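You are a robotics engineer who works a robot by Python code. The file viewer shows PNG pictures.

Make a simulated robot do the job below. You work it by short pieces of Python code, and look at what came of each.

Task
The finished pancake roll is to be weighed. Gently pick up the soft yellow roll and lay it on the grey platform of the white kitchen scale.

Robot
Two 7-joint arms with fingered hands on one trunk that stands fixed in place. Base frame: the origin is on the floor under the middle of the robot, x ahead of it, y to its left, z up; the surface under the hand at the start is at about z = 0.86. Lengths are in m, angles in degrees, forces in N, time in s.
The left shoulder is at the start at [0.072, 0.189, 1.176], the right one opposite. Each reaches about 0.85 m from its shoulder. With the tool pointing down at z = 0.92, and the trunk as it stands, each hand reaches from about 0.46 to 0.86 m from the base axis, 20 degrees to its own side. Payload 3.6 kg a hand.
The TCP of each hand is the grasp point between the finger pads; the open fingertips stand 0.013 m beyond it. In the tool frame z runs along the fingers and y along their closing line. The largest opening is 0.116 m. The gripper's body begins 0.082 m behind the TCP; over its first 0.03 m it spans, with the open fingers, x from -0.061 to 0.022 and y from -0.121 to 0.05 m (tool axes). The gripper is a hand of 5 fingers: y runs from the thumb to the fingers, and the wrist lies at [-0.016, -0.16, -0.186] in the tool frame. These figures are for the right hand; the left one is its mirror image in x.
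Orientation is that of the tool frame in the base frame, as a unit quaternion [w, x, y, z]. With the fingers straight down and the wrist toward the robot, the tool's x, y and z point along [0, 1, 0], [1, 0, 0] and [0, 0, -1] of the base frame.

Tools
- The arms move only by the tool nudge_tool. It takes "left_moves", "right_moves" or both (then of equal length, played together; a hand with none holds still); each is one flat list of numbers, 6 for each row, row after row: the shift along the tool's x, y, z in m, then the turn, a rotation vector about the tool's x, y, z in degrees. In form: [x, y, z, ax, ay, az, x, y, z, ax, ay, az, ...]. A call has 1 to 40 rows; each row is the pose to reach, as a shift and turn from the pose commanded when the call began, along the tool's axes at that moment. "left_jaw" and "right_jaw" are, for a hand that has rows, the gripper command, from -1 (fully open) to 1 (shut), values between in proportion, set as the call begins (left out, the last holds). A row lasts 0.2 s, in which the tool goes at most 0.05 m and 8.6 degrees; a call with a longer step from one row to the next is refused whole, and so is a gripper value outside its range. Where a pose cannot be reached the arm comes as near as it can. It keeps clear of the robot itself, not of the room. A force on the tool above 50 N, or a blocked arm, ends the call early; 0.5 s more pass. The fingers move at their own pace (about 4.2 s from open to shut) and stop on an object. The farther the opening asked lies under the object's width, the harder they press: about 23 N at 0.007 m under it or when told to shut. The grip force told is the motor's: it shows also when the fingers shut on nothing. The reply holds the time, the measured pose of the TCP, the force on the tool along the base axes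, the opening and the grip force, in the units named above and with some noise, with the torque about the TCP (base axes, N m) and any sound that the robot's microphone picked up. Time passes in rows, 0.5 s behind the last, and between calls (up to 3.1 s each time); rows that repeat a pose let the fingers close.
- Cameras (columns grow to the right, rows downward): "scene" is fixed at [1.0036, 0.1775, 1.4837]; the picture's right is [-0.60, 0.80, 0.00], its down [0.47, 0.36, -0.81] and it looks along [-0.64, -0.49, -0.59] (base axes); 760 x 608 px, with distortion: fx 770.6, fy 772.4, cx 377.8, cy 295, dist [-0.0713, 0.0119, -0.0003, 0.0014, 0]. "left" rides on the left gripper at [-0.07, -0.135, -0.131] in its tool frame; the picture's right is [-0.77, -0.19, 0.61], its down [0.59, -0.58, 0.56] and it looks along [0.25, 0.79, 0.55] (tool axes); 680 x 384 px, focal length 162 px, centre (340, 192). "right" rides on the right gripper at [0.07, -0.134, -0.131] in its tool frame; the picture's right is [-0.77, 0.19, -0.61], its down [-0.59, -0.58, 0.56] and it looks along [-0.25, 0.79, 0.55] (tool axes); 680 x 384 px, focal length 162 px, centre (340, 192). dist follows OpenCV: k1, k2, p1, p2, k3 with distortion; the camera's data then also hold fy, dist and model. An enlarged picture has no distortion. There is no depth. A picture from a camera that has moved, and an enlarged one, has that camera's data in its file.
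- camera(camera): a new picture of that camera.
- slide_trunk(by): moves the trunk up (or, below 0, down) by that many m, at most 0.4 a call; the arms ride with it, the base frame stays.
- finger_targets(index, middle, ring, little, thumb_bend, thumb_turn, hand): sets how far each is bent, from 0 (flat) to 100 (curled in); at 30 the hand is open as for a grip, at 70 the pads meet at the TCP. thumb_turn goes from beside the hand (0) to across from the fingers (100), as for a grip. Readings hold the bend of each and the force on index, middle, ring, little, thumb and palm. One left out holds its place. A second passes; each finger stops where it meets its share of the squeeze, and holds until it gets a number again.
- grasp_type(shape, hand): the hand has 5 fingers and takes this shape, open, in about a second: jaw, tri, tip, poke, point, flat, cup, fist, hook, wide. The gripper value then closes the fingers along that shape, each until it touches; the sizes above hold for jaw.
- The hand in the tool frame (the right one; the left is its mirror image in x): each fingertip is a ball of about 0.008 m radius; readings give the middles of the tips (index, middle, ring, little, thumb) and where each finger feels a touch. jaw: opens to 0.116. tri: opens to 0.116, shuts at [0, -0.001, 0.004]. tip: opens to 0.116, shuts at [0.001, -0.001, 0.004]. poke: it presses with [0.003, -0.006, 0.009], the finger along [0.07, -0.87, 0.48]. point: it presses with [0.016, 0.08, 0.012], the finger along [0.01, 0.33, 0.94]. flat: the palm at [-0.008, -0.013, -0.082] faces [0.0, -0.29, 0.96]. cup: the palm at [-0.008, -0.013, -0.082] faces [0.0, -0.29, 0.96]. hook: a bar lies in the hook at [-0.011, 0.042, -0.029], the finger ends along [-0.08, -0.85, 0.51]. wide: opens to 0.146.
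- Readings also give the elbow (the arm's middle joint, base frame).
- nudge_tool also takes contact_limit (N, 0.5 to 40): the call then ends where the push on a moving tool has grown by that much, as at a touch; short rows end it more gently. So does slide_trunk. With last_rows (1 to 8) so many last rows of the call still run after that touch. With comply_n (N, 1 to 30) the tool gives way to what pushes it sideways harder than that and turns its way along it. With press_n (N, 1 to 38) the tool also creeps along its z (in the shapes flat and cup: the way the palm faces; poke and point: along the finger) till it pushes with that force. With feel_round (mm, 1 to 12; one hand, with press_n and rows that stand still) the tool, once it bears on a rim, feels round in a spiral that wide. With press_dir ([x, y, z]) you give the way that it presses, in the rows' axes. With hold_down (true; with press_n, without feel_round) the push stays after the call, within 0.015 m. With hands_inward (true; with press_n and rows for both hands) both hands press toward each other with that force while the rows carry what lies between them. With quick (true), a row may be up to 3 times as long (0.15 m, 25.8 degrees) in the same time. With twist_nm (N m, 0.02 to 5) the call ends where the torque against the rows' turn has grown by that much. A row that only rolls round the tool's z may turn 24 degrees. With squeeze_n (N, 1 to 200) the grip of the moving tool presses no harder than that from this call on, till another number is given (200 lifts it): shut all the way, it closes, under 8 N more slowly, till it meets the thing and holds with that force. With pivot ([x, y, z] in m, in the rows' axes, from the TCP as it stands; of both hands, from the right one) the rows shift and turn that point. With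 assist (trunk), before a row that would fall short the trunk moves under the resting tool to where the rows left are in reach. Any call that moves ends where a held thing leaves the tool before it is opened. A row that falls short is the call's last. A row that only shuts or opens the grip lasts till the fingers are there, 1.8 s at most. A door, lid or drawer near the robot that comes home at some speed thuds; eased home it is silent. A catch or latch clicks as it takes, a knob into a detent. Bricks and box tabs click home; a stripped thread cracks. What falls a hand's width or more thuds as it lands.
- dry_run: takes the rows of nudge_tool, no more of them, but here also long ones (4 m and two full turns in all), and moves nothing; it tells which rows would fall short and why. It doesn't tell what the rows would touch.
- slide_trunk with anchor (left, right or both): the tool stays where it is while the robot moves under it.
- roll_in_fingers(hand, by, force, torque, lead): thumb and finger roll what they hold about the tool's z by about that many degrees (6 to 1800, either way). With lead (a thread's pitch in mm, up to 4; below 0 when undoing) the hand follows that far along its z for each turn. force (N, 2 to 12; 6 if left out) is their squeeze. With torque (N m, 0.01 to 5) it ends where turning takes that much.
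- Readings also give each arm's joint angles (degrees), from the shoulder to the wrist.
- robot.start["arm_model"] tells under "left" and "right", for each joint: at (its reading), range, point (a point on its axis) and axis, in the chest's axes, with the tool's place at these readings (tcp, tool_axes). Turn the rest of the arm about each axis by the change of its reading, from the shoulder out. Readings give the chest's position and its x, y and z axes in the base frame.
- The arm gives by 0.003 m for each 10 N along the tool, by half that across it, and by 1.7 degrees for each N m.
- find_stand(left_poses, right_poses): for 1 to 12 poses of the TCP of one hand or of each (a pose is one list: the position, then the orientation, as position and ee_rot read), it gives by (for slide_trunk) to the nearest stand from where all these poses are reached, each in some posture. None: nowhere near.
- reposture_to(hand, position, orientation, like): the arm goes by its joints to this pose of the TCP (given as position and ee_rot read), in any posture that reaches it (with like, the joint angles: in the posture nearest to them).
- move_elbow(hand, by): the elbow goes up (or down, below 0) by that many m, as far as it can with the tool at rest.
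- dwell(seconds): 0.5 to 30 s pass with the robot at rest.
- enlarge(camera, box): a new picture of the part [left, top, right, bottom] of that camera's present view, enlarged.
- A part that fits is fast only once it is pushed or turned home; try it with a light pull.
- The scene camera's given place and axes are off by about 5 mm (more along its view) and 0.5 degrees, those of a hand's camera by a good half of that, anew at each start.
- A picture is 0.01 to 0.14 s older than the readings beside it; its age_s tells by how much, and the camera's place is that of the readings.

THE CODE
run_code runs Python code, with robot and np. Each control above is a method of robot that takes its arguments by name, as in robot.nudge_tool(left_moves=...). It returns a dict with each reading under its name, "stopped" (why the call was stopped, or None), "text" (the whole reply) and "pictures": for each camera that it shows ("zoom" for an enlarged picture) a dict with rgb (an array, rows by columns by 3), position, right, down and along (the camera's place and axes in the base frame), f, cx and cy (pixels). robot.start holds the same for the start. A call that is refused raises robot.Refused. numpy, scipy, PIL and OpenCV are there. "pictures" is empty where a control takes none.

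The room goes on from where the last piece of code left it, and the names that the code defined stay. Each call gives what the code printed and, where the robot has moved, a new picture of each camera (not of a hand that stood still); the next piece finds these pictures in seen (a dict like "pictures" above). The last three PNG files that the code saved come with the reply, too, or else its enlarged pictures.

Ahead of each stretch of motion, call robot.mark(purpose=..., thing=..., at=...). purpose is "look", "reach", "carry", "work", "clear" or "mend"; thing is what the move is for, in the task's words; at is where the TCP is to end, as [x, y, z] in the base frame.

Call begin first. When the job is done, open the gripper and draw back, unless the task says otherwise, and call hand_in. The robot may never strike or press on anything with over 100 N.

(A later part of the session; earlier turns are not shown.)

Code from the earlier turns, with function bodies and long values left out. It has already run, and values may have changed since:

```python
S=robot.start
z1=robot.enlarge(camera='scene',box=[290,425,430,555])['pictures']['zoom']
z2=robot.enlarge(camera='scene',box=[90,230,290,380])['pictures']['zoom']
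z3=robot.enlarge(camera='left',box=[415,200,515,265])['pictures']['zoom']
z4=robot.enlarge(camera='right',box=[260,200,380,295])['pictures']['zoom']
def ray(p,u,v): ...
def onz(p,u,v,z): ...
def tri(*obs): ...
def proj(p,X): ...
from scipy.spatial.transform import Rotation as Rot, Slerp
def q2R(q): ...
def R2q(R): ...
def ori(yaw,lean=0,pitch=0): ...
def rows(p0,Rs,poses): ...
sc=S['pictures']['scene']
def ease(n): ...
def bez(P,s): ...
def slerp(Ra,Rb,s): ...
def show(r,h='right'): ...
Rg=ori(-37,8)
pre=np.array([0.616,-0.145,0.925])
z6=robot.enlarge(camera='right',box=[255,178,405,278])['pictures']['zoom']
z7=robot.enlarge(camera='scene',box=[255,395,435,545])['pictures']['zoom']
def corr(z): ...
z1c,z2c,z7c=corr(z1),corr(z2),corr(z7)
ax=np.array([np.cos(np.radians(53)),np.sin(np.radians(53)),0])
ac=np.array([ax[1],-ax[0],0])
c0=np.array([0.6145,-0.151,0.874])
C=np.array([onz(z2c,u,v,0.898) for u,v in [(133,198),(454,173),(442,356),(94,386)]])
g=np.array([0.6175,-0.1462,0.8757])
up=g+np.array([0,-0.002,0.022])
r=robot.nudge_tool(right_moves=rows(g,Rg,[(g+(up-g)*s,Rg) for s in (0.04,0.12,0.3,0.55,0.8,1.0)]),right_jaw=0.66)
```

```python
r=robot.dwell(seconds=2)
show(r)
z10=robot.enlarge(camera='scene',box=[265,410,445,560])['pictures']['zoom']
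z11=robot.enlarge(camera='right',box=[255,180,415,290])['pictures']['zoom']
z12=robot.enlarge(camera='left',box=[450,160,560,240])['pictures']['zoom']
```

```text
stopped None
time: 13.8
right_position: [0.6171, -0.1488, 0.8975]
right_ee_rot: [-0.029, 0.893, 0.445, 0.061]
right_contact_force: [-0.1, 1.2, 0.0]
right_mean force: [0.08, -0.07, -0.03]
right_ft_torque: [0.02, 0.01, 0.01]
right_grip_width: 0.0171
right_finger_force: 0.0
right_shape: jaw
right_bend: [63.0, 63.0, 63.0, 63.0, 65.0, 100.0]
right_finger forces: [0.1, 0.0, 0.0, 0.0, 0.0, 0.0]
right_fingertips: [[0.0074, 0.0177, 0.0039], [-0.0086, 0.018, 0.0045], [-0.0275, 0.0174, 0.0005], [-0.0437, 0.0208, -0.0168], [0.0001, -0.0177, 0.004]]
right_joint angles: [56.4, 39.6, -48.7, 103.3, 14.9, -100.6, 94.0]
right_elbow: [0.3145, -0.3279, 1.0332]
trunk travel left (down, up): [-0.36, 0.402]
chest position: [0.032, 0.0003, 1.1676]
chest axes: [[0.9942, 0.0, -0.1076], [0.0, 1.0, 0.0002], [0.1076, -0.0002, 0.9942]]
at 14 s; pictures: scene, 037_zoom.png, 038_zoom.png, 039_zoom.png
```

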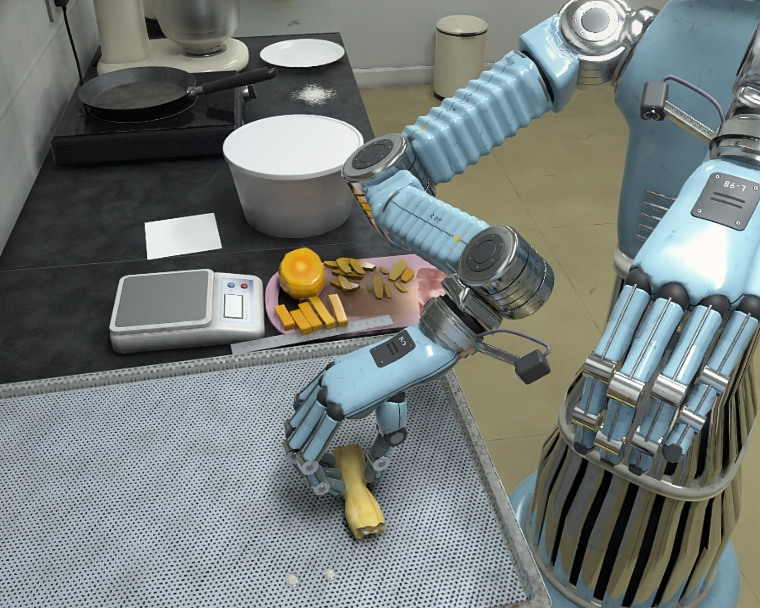

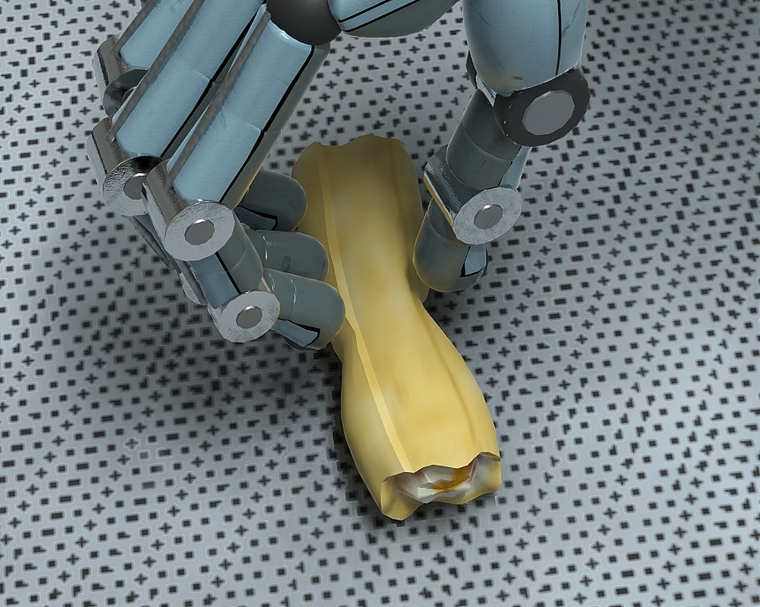

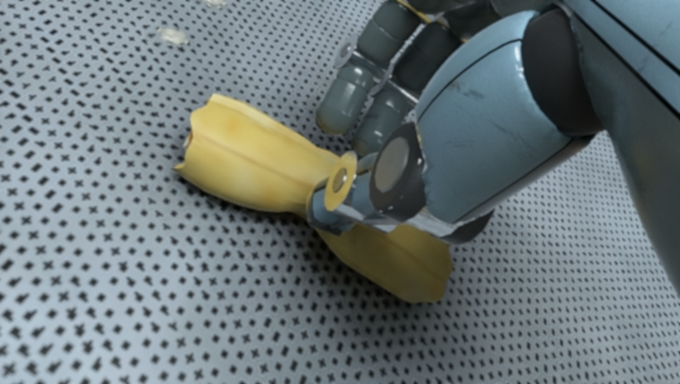

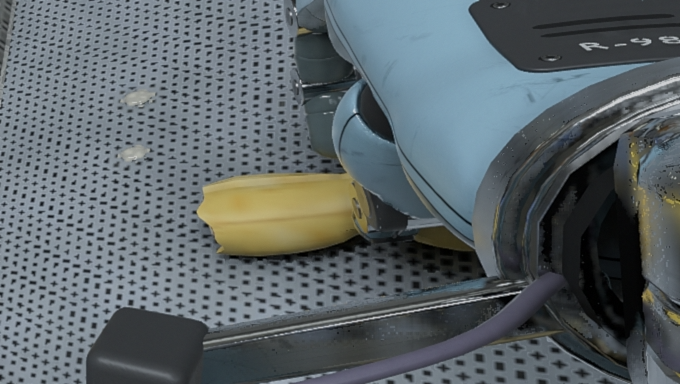

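```python
g2=g+0.002*ac+np.array([0,0,0.0012])
robot.mark(purpose='mend',thing='soft yellow pancake roll',at=[float(x) for x in g2])
r=robot.nudge_tool(right_moves=rows(up,Rg,[(up+(g2-up)*s,Rg) for s in (0.03,0.1,0.25,0.55,0.85,1.0)]),right_jaw=0.35,contact_limit=4)
show(r)
if r['stopped'] is None:
    r=robot.nudge_tool(right_moves=[0]*6,right_jaw=0.825)
    show(r)
z=robot.enlarge(camera='scene',box=[265,420,445,570])
z=robot.enlarge(camera='right',box=[255,180,415,290])
```

```text
stopped None
time: 16.1
right_position: [0.6191, -0.1489, 0.8774]
right_ee_rot: [-0.03, 0.893, 0.444, 0.061]
right_contact_force: [0.8, 0.2, -0.6]
right_ft_torque: [0.02, -0.01, 0.0]
right_grip_width: 0.0386
right_finger_force: 0.1
right_shape: jaw
right_bend: [57.0, 57.0, 57.0, 57.0, 56.0, 100.0]
right_finger forces: [0.1, 0.1, 0.0, 0.0, 0.0, 0.1]
right_fingertips: [[0.008, 0.0273, 0.0029], [-0.008, 0.0252, 0.0041], [-0.0282, 0.0268, 0.0006], [-0.0444, 0.0302, -0.0163], [0.0002, -0.0275, 0.0055]]
right_joint angles: [54.8, 38.8, -49.7, 101.6, 13.1, -98.3, 94.7]
right_elbow: [0.3073, -0.327, 1.0243]
right joints allow a turn about the tool's z of: [70.0, -70.0]
trunk travel left (down, up): [-0.36, 0.402]
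chest position: [0.0321, 0.0003, 1.1676]
chest axes: [[0.9942, 0.0, -0.1076], [0.0, 1.0, 0.0002], [0.1076, -0.0002, 0.9942]]
stopped None
time: 17.3
right_position: [0.6191, -0.1493, 0.8776]
right_ee_rot: [-0.029, 0.894, 0.443, 0.062]
right_contact_force: [0.7, 0.5, 0.1]
right_mean force: [-0.12, 0.16, -0.07]
right_ft_torque: [-0.02, -0.02, 0.02]
right_grip_width: 0.0192
right_finger_force: 2.2
right_shape: jaw
right_bend: [64.0, 64.0, 67.0, 68.0, 63.0, 100.0]
right_finger forces: [0.0, 0.0, 0.0, 0.0, 0.0, 0.0]
right_fingertips: [[0.0091, 0.0165, 0.0055], [-0.0091, 0.0164, 0.0046], [-0.028, 0.0122, 0.0], [-0.0439, 0.0153, -0.0172], [-0.0001, -0.0193, 0.006]]
right_joint angles: [54.8, 38.8, -49.7, 101.7, 13.1, -98.4, 94.7]
right_elbow: [0.3073, -0.327, 1.0243]
right joints allow a turn about the tool's z of: [70.0, -70.0]
trunk travel left (down, up): [-0.36, 0.402]
chest position: [0.0321, 0.0003, 1.1676]
chest axes: [[0.9942, 0.0, -0.1077], [0.0, 1.0, 0.0002], [0.1077, -0.0002, 0.9942]]
at 17 s; pictures: scene, right, 043_zoom.png, 044_zoom.png
```

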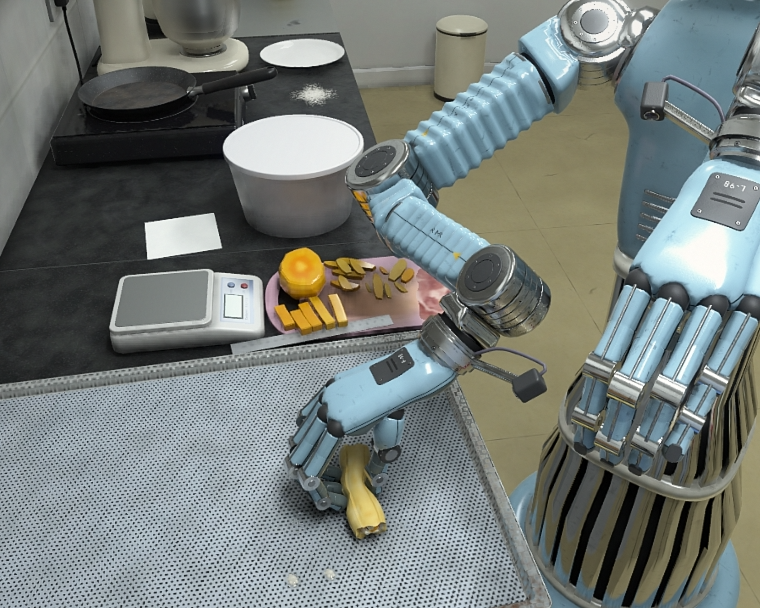

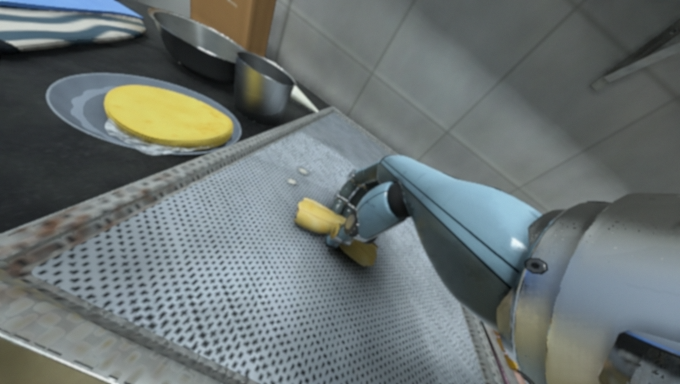

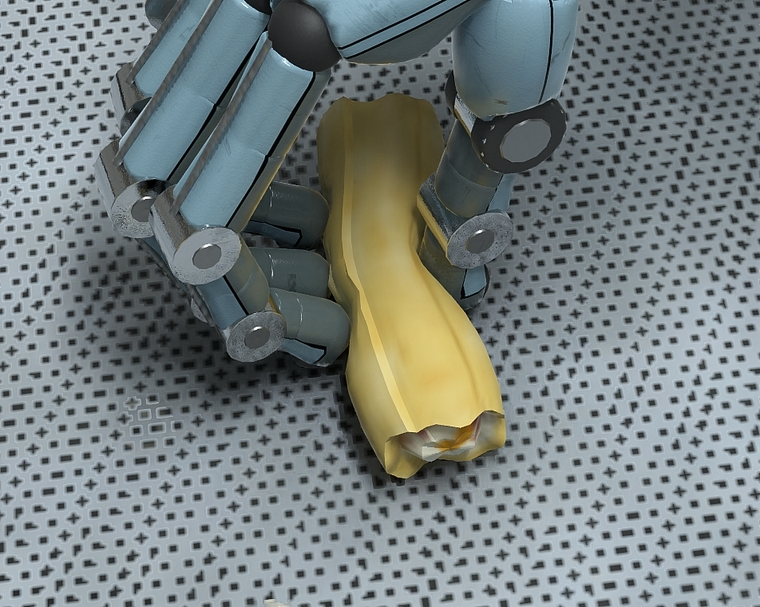

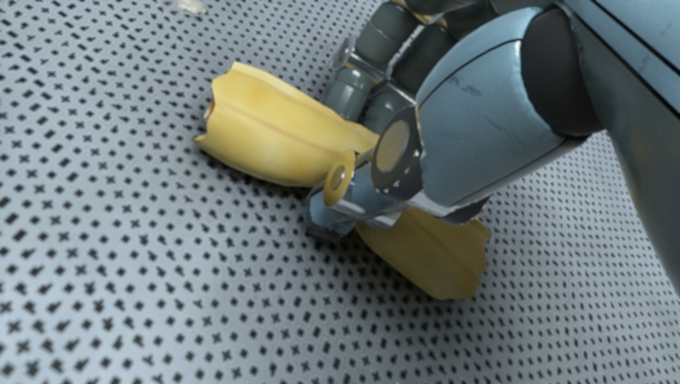

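```python
up2=g2+np.array([0,-0.002,0.028])
robot.mark(purpose='carry',thing='soft yellow pancake roll',at=[float(x) for x in up2])
r=robot.nudge_tool(right_moves=rows(g2,Rg,[(g2+(up2-g2)*s,Rg) for s in (0.05,0.16,0.35,0.58,0.82,1.0)]))
show(r)
z13=robot.enlarge(camera='scene',box=[265,400,445,550])['pictures']['zoom']
z14=robot.enlarge(camera='right',box=[255,180,415,290])['pictures']['zoom']
```

```text
stopped None
time: 19.0
right_position: [0.6184, -0.1503, 0.9053]
right_ee_rot: [-0.029, 0.894, 0.443, 0.062]
right_contact_force: [-0.1, -0.8, 0.0]
right_ft_torque: [0.04, 0.0, 0.02]
right_grip_width: 0.0185
right_finger_force: 3.1
right_shape: jaw
right_bend: [64.0, 64.0, 68.0, 68.0, 64.0, 100.0]
right_finger forces: [0.0, 0.0, 0.0, 0.1, 0.1, 0.0]
right_fingertips: [[0.0091, 0.0165, 0.0055], [-0.0091, 0.0164, 0.0046], [-0.028, 0.0122, 0.0], [-0.0437, 0.0132, -0.0167], [-0.0003, -0.019, 0.0051]]
right_joint angles: [56.5, 39.7, -47.5, 103.6, 15.1, -101.2, 92.9]
right_elbow: [0.3139, -0.3283, 1.0343]
right joints allow a turn about the tool's z of: [70.0, -70.0]
trunk travel left (down, up): [-0.36, 0.402]
chest position: [0.0321, 0.0004, 1.1676]
chest axes: [[0.9942, 0.0, -0.1077], [0.0, 1.0, 0.0001], [0.1077, -0.0001, 0.9942]]
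at 19 s; pictures: scene, right, 047_zoom.png, 048_zoom.png
```

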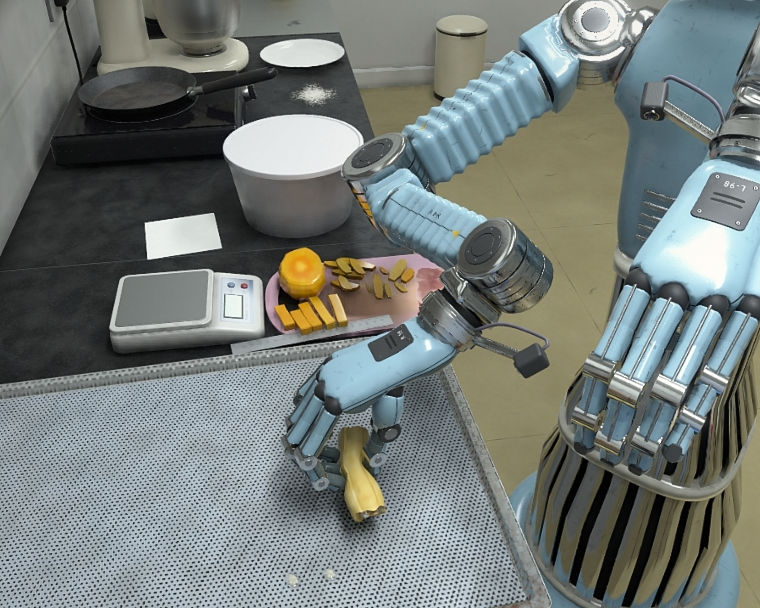

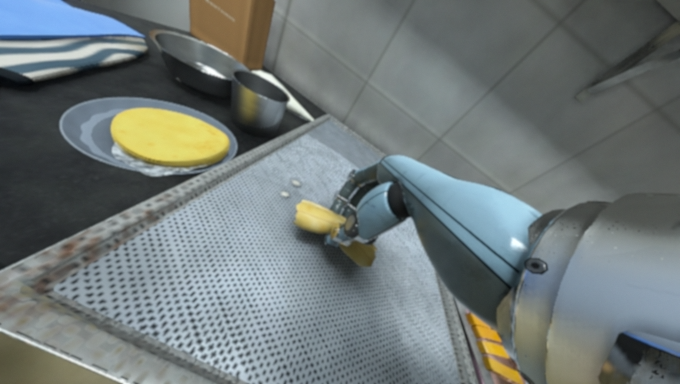

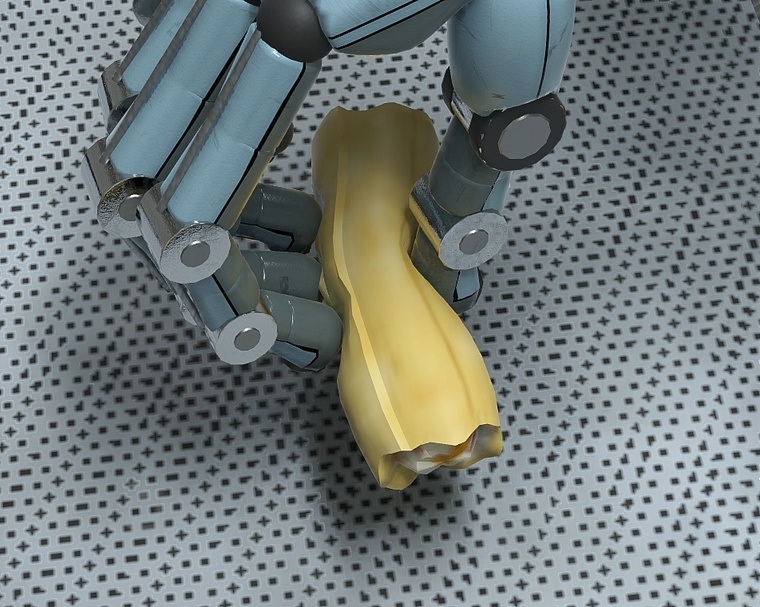

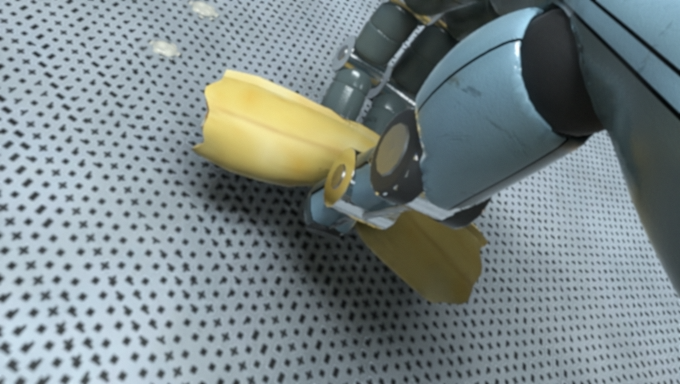

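```python
sc2=seen['scene'];r0=S['pictures']['right']
for zz in (0.96,0.97,0.98,0.99,1.0):
    X=np.array([onz(sc2,u,v,zz) for u,v in [(223,149),(363,145),(295,115),(293,178),(243,126),(345,167)]])
    A=np.c_[2*X[:,:2],np.ones(len(X))];s=np.linalg.lstsq(A,(X[:,:2]**2).sum(1),rcond=None)[0]
    rad=np.sqrt(s[2]+s[0]**2+s[1]**2)
    print(zz,s[:2].round(3),round(rad,3),round(np.linalg.norm(onz(r0,350,365,zz)[:2]-s[:2]),3))
M=S['arm_model']['right']
cp=np.array(r['chest position']);CA=np.array(r['chest axes']).T
def fk(q):
    T=np.eye(4);pts=[]
    for i in range(7):
        p_=np.array(M['point'][i]);a=np.array(M['axis'][i])
        pts.append((T@np.r_[p_,1])[:3])
        Rm=Rot.from_rotvec(a*np.radians(q[i]-M['at'][i])).as_matrix()
        Ti=np.eye(4);Ti[:3,:3]=Rm;Ti[:3,3]=p_-Rm@p_;T=T@Ti
    tcp=(T@np.r_[M['tcp'],1])[:3]
    return cp+CA@tcp,Rot.from_matrix(CA@T[:3,:3]@np.array(M['tool_axes']).T),[cp+CA@x for x in pts]
def ik(q,p,R):
    q=np.array(q,float)
    for _ in range(6):
        a,B,_p=fk(q);e=np.r_[p-a,(R*B.inv()).as_rotvec()]
        J=np.zeros((6,7))
        for i in range(7):
            d=q.copy();d[i]+=0.1;a2,B2,_p=fk(d);J[:,i]=np.r_[a2-a,(B2*B.inv()).as_rotvec()]/0.1
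        q+=np.linalg.pinv(J)@e
    return q
q0=r['right_joint angles'];print(fk(q0)[0],fk(q0)[2][3])
for yaw in (0,-45,-70,-90):
    q=q0
    for s in np.linspace(0,1,12)[1:]:
        q=ik(q,up2+(np.array([0.538,-0.527,0.916])-up2)*s,slerp(Rg,ori(yaw,8),s))
    P=fk(q)[2];print(yaw,q.round(),'elbow',P[3].round(3),'fore',P[4].round(3),'wrist',P[5].round(3))
p=np.array(r['right_position']);R=q2R(r['right_ee_rot'])
for nm,a,b in [('seam near',(408,450),(224,73)),('crease near',(478,427),(207,108)),('crease far',(410,108),(482,249))]:
    X,e=tri((corr(z13),*a),(z14,*b));print(nm,X,e,R.inv().apply(X-p).round(4),((X-p)@ax).round(4),((X-p)@ac).round(4))
```

```text
0.96 [ 0.191 -0.606] 0.114 0.135
0.97 [ 0.206 -0.591] 0.112 0.117
0.98 [ 0.222 -0.576] 0.109 0.098
0.99 [ 0.237 -0.561] 0.107 0.08
1.0 [ 0.253 -0.546] 0.105 0.061
[ 0.61769684 -0.15040358  0.90508788] [ 0.31396839 -0.32778953  1.03410899]
0 [ 19.  95. -32.  79. 126. -27. -24.] elbow [ 0.11  -0.5    1.185] fore [ 0.194 -0.541  1.16 ] wrist [ 0.378 -0.569  1.098]
-45 [ 18.  88. -22. 101.  39. -57.  84.] elbow [ 0.116 -0.499  1.153] fore [ 0.211 -0.5    1.134] wrist [ 0.395 -0.443  1.098]
-70 [ 30.  75. -24.  98.  29. -88.  97.] elbow [ 0.168 -0.478  1.098] fore [ 0.264 -0.468  1.094] wrist [ 0.444 -0.391  1.098]
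-90 [  40.   65.  -26.   88.   22. -105.  105.] elbow [ 0.219 -0.446  1.072] fore [ 0.315 -0.438  1.074] wrist [ 0.496 -0.367  1.098]
seam near [ 0.6515 -0.1123  0.9026] [0.0003, 0.0003] [0.0494 0.0033 0.0096] 0.0503 0.0036
crease near [ 0.637  -0.1028  0.9032] [0.0001, 0.0001] [ 0.0483 -0.014   0.0087] 0.0491 -0.0137
crease far [ 0.5729 -0.1738  0.9146] [0.0024, 0.0024] [-0.0446 -0.0219 -0.0156] -0.0462 -0.0222
at 19 s; pictures: none, as the robot has not moved
```

```python
Rp=ori(-87,8)
ov=np.array([0.5388,-0.5305,0.934])
P=[(bez([up2,[0.615,-0.19,0.955],[0.548,-0.51,0.975],ov],s),slerp(Rg,Rp,s)) for s in ease(20)]
print(np.linalg.norm(np.diff([p for p,_ in P],axis=0),axis=1).max())
d=robot.dry_run(right_moves=rows(up2,Rg,P));print(d['text'])
if 'every row' in d['text']:
    robot.mark(purpose='carry',thing='soft yellow pancake roll',at=[float(x) for x in ov])
    r=robot.nudge_tool(right_moves=rows(up2,Rg,P))
    show(r)
    z15=robot.enlarge(camera='scene',box=[80,200,280,360])['pictures']['zoom']
    z16=robot.enlarge(camera='right',box=[245,170,435,300])['pictures']['zoom']
```

```text
0.040225287490201454
every row is in reach
right fingertips at the last pose, as now bent (base frame): [[0.548, -0.547, 0.93], [0.53, -0.548, 0.928], [0.511, -0.545, 0.93], [0.493, -0.548, 0.945], [0.537, -0.513, 0.929]]
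stopped None
time: 24.1
right_position: [0.5383, -0.5328, 0.9345]
right_ee_rot: [-0.003, 0.997, 0.027, 0.068]
right_contact_force: [0.2, 0.2, 0.0]
right_ft_torque: [-0.01, -0.04, 0.02]
right_grip_width: 0.0109
right_finger_force: 2.7
right_shape: jaw
right_bend: [66.0, 67.0, 70.0, 70.0, 65.0, 100.0]
right_finger forces: [0.0, 0.0, 0.1, 0.0, 0.1, 0.0]
right_fingertips: [[0.0082, 0.0132, 0.0054], [-0.0088, 0.0135, 0.0037], [-0.028, 0.0081, 0.0002], [-0.0441, 0.01, -0.0158], [0.0, -0.0174, 0.003]]
right_joint angles: [39.6, 67.2, -24.3, 91.0, 24.0, -104.4, 101.7]
right_elbow: [0.2129, -0.4546, 1.0814]
right joints allow a turn about the tool's z of: [50.0, -70.0]
trunk travel left (down, up): [-0.36, 0.402]
chest position: [0.0339, -0.0012, 1.1665]
chest axes: [[0.9941, 0.0, -0.1083], [0.0, 1.0, 0.0004], [0.1083, -0.0004, 0.9941]]
at 24 s; pictures: scene, right, 052_zoom.png, 053_zoom.png
```

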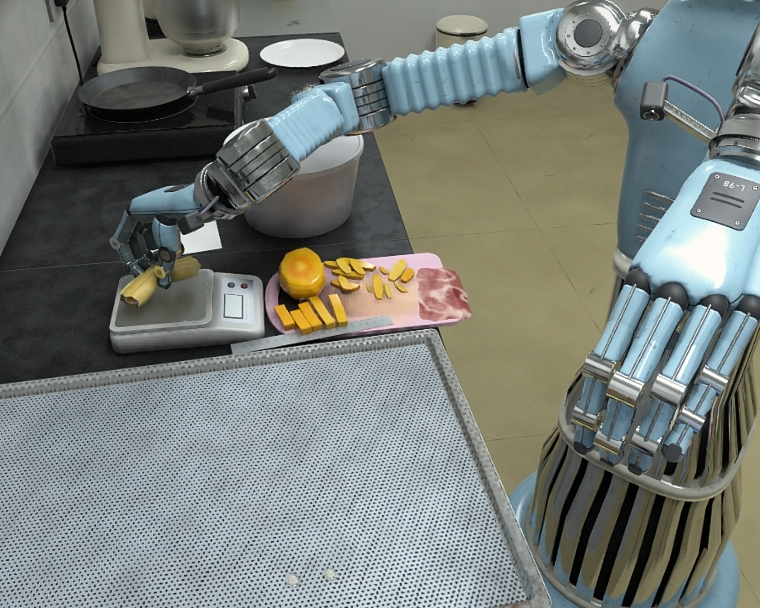

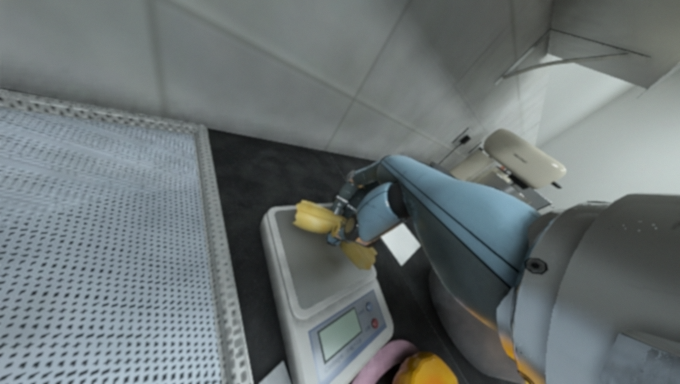

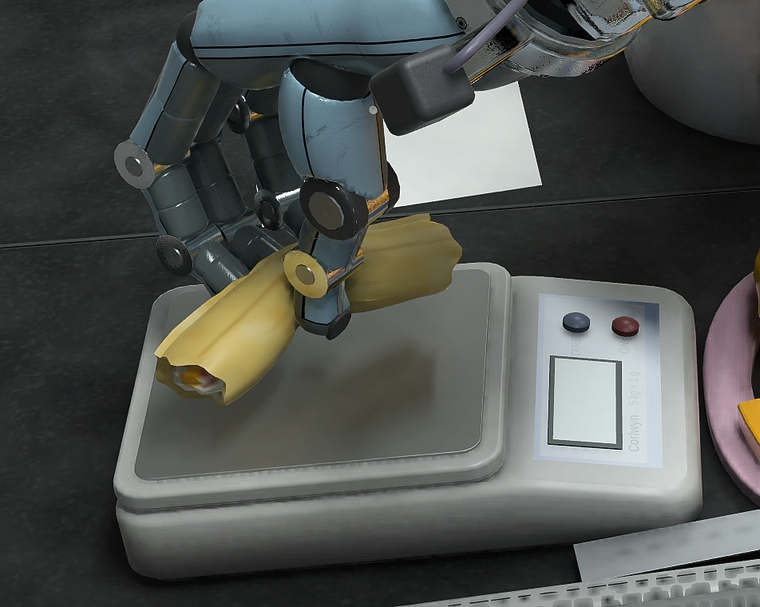

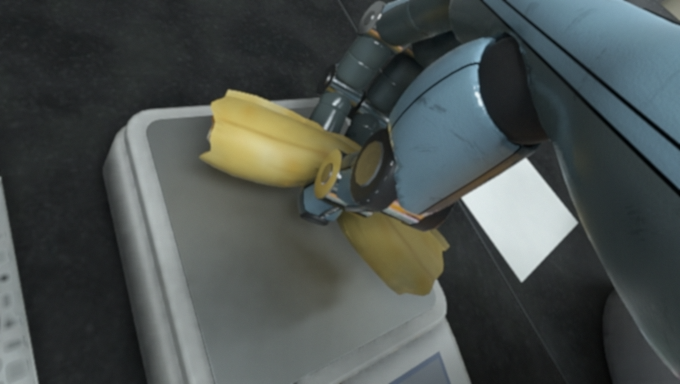

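```python
zc=corr(z15)
print('seam near',tri((zc,156,355),(z16,226,93)))
print('low near',tri((zc,225,405),(z16,199,158)))
print('far corner',tri((zc,429,214),(z16,449,246)))
print('plat corner',tri((zc,139,475),(z16,150,124)),tri((zc,486,272),(z16,434,305)))
print([onz(z16,u,v,0.898).round(4) for u,v in [(150,124),(434,305)]])
print([onz(zc,u,v,0.898).round(4) for u,v in [(139,475),(486,272)]])
```

```text
seam near (array([ 0.5888, -0.5398,  0.9267]), [0.0013, 0.0013])
low near (array([ 0.5836, -0.5141,  0.9151]), [0.0013, 0.0013])
far corner (array([ 0.4815, -0.5241,  0.9343]), [0.0024, 0.0024])
plat corner (array([ 0.6097, -0.5319,  0.8937]), [0.0012, 0.0012]) (array([ 0.4672, -0.5162,  0.9058]), [0.0026, 0.0026])
[array([ 0.6084, -0.5273,  0.898 ]), array([ 0.4591, -0.5213,  0.898 ])]
[array([ 0.6126, -0.5284,  0.898 ]), array([ 0.4629, -0.5258,  0.898 ])]
at 24 s; pictures: none, as the robot has not moved
```

```python
pl=np.array([0.541,-0.5305,0.9143])
robot.mark(purpose='carry',thing='soft yellow pancake roll',at=[float(x) for x in pl])
r=robot.nudge_tool(right_moves=rows(ov,Rp,[(ov+(pl-ov)*s,Rp) for s in (0.22,0.47,0.7,0.88,1.0)]),contact_limit=2.5)
show(r)
z=robot.enlarge(camera='scene',box=[80,210,280,370])
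z=robot.enlarge(camera='right',box=[245,170,435,300])
```

```text
stopped None
time: 25.4
right_position: [0.5387, -0.5318, 0.9147]
right_ee_rot: [-0.003, 0.997, 0.027, 0.068]
right_contact_force: [-0.3, 0.8, -0.5]
right_ft_torque: [0.01, 0.0, -0.02]
right_grip_width: 0.0109
right_finger_force: 2.3
right_shape: jaw
right_bend: [66.0, 67.0, 70.0, 70.0, 65.0, 100.0]
right_finger forces: [0.0, 0.1, 0.1, 0.0, 0.1, 0.0]
right_fingertips: [[0.0082, 0.0132, 0.0054], [-0.0088, 0.0135, 0.0037], [-0.028, 0.0081, 0.0002], [-0.0441, 0.01, -0.0158], [0.0, -0.0174, 0.003]]
right_joint angles: [38.5, 65.8, -25.0, 89.8, 22.6, -102.7, 102.6]
right_elbow: [0.2126, -0.4518, 1.0731]
right joints allow a turn about the tool's z of: [50.0, -80.0]
trunk travel left (down, up): [-0.36, 0.402]
chest position: [0.0339, -0.0012, 1.1665]
chest axes: [[0.9941, 0.0, -0.1083], [0.0, 1.0, 0.0004], [0.1083, -0.0004, 0.9941]]
at 25 s; pictures: scene, right, 056_zoom.png, 057_zoom.png
```

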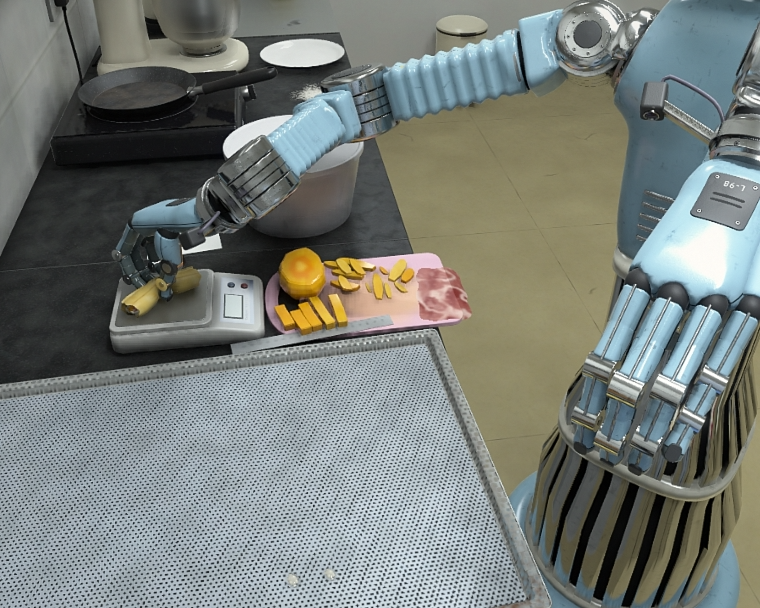

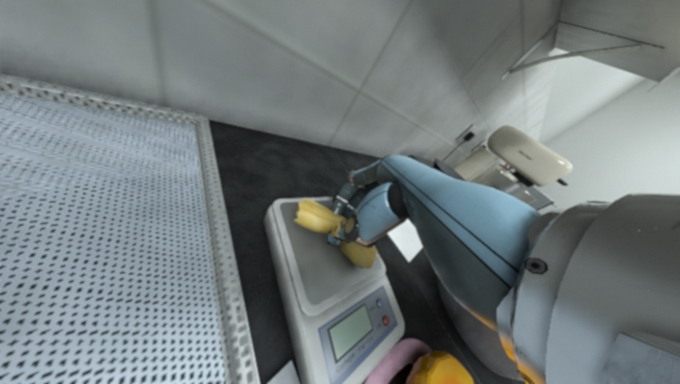

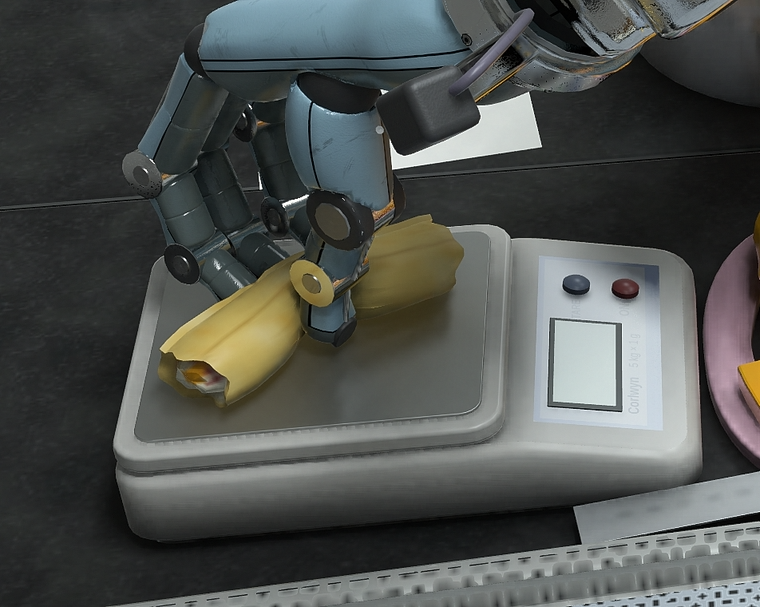

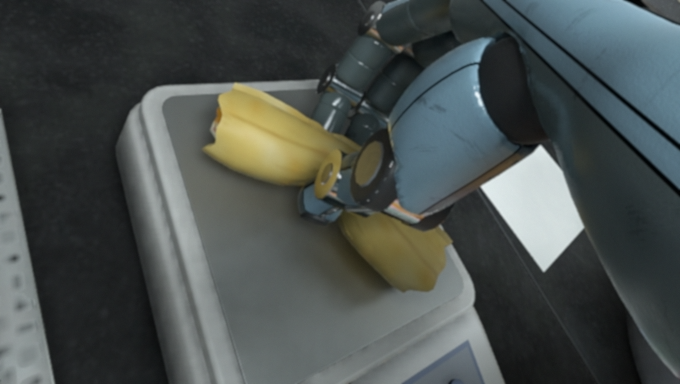

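```python
end=np.array([0.535,-0.50,1.04])
P=[(bez([pl,pl+[0,0,0.08],end],s),slerp(Rp,ori(-75,8),s*s)) for s in ease(8)]
print(robot.dry_run(right_moves=rows(pl,Rp,P))['text'])
robot.mark(purpose='clear',thing='soft yellow pancake roll',at=[float(x) for x in end])
r=robot.nudge_tool(right_moves=[0]*6,right_jaw=0.05)
print(r['stopped'],r['right_grip_width'],r['right_contact_force'])
if r['right_grip_width']>0.045:
    r=robot.nudge_tool(right_moves=rows(pl,Rp,P))
show(r)
z17=robot.enlarge(camera='scene',box=[90,225,275,370])['pictures']['zoom']
z18=robot.enlarge(camera='right',box=[255,220,435,350])['pictures']['zoom']
```

```text
every row is in reach
right fingertips at the last pose, as now bent (base frame): [[0.546, -0.512, 1.036], [0.529, -0.516, 1.035], [0.509, -0.516, 1.036], [0.492, -0.523, 1.05], [0.53, -0.485, 1.037]]
None 0.0561 [-0.5, -0.1, 1.4]
stopped None
time: 29.0
right_position: [0.5338, -0.5011, 1.0406]
right_ee_rot: [-0.007, 0.989, 0.128, 0.07]
right_contact_force: [0.6, -0.4, -1.1]
right_ft_torque: [-0.02, -0.01, -0.02]
right_grip_width: 0.0547
right_finger_force: 0.2
right_shape: jaw
right_bend: [51.0, 51.0, 51.0, 51.0, 51.0, 100.0]
right_finger forces: [0.0, 0.0, 0.0, 0.0, 0.1, 0.0]
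right_fingertips: [[0.0097, 0.0367, 0.0049], [-0.0099, 0.0341, 0.004], [-0.0272, 0.0364, 0.0003], [-0.0439, 0.0389, -0.0171], [-0.0001, -0.0366, 0.0058]]
right_joint angles: [44.0, 75.9, -18.9, 102.3, 33.8, -108.6, 92.1]
right_elbow: [0.2016, -0.4738, 1.1339]
right joints allow a turn about the tool's z of: [60.0, -70.0]
trunk travel left (down, up): [-0.36, 0.402]
chest position: [0.0318, -0.0008, 1.1686]
chest axes: [[0.9942, 0.0, -0.1075], [0.0, 1.0, 0.0004], [0.1075, -0.0004, 0.9942]]
at 29 s; pictures: scene, right, 062_zoom.png, 063_zoom.png
```

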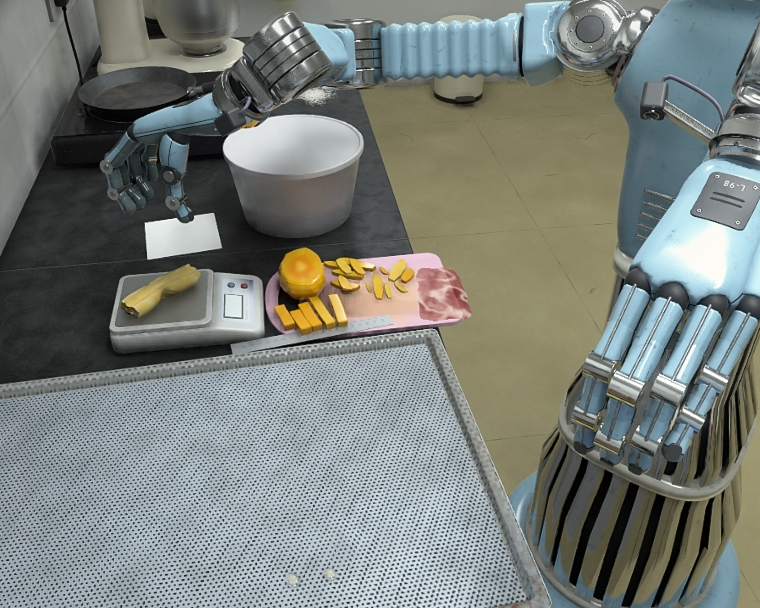

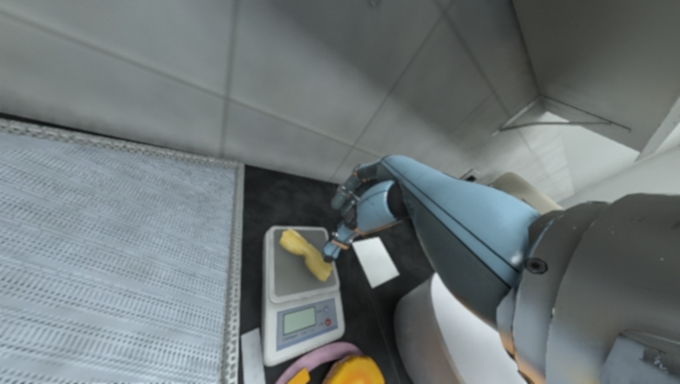

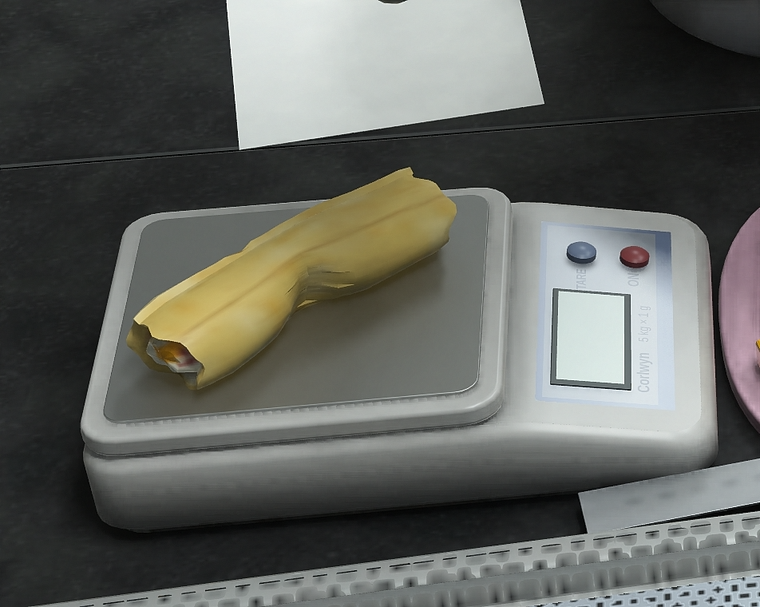

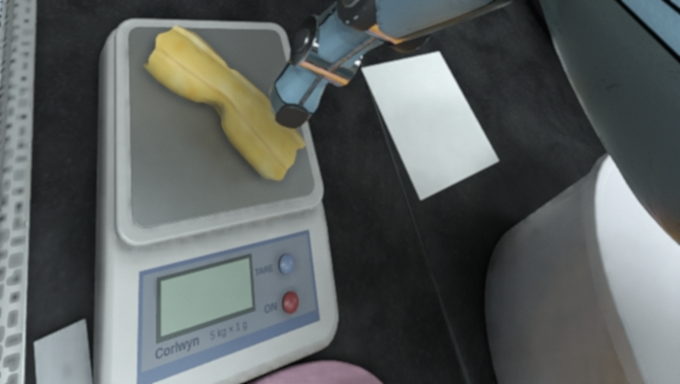

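Request:
hand_in()

```text
Handed in.
```

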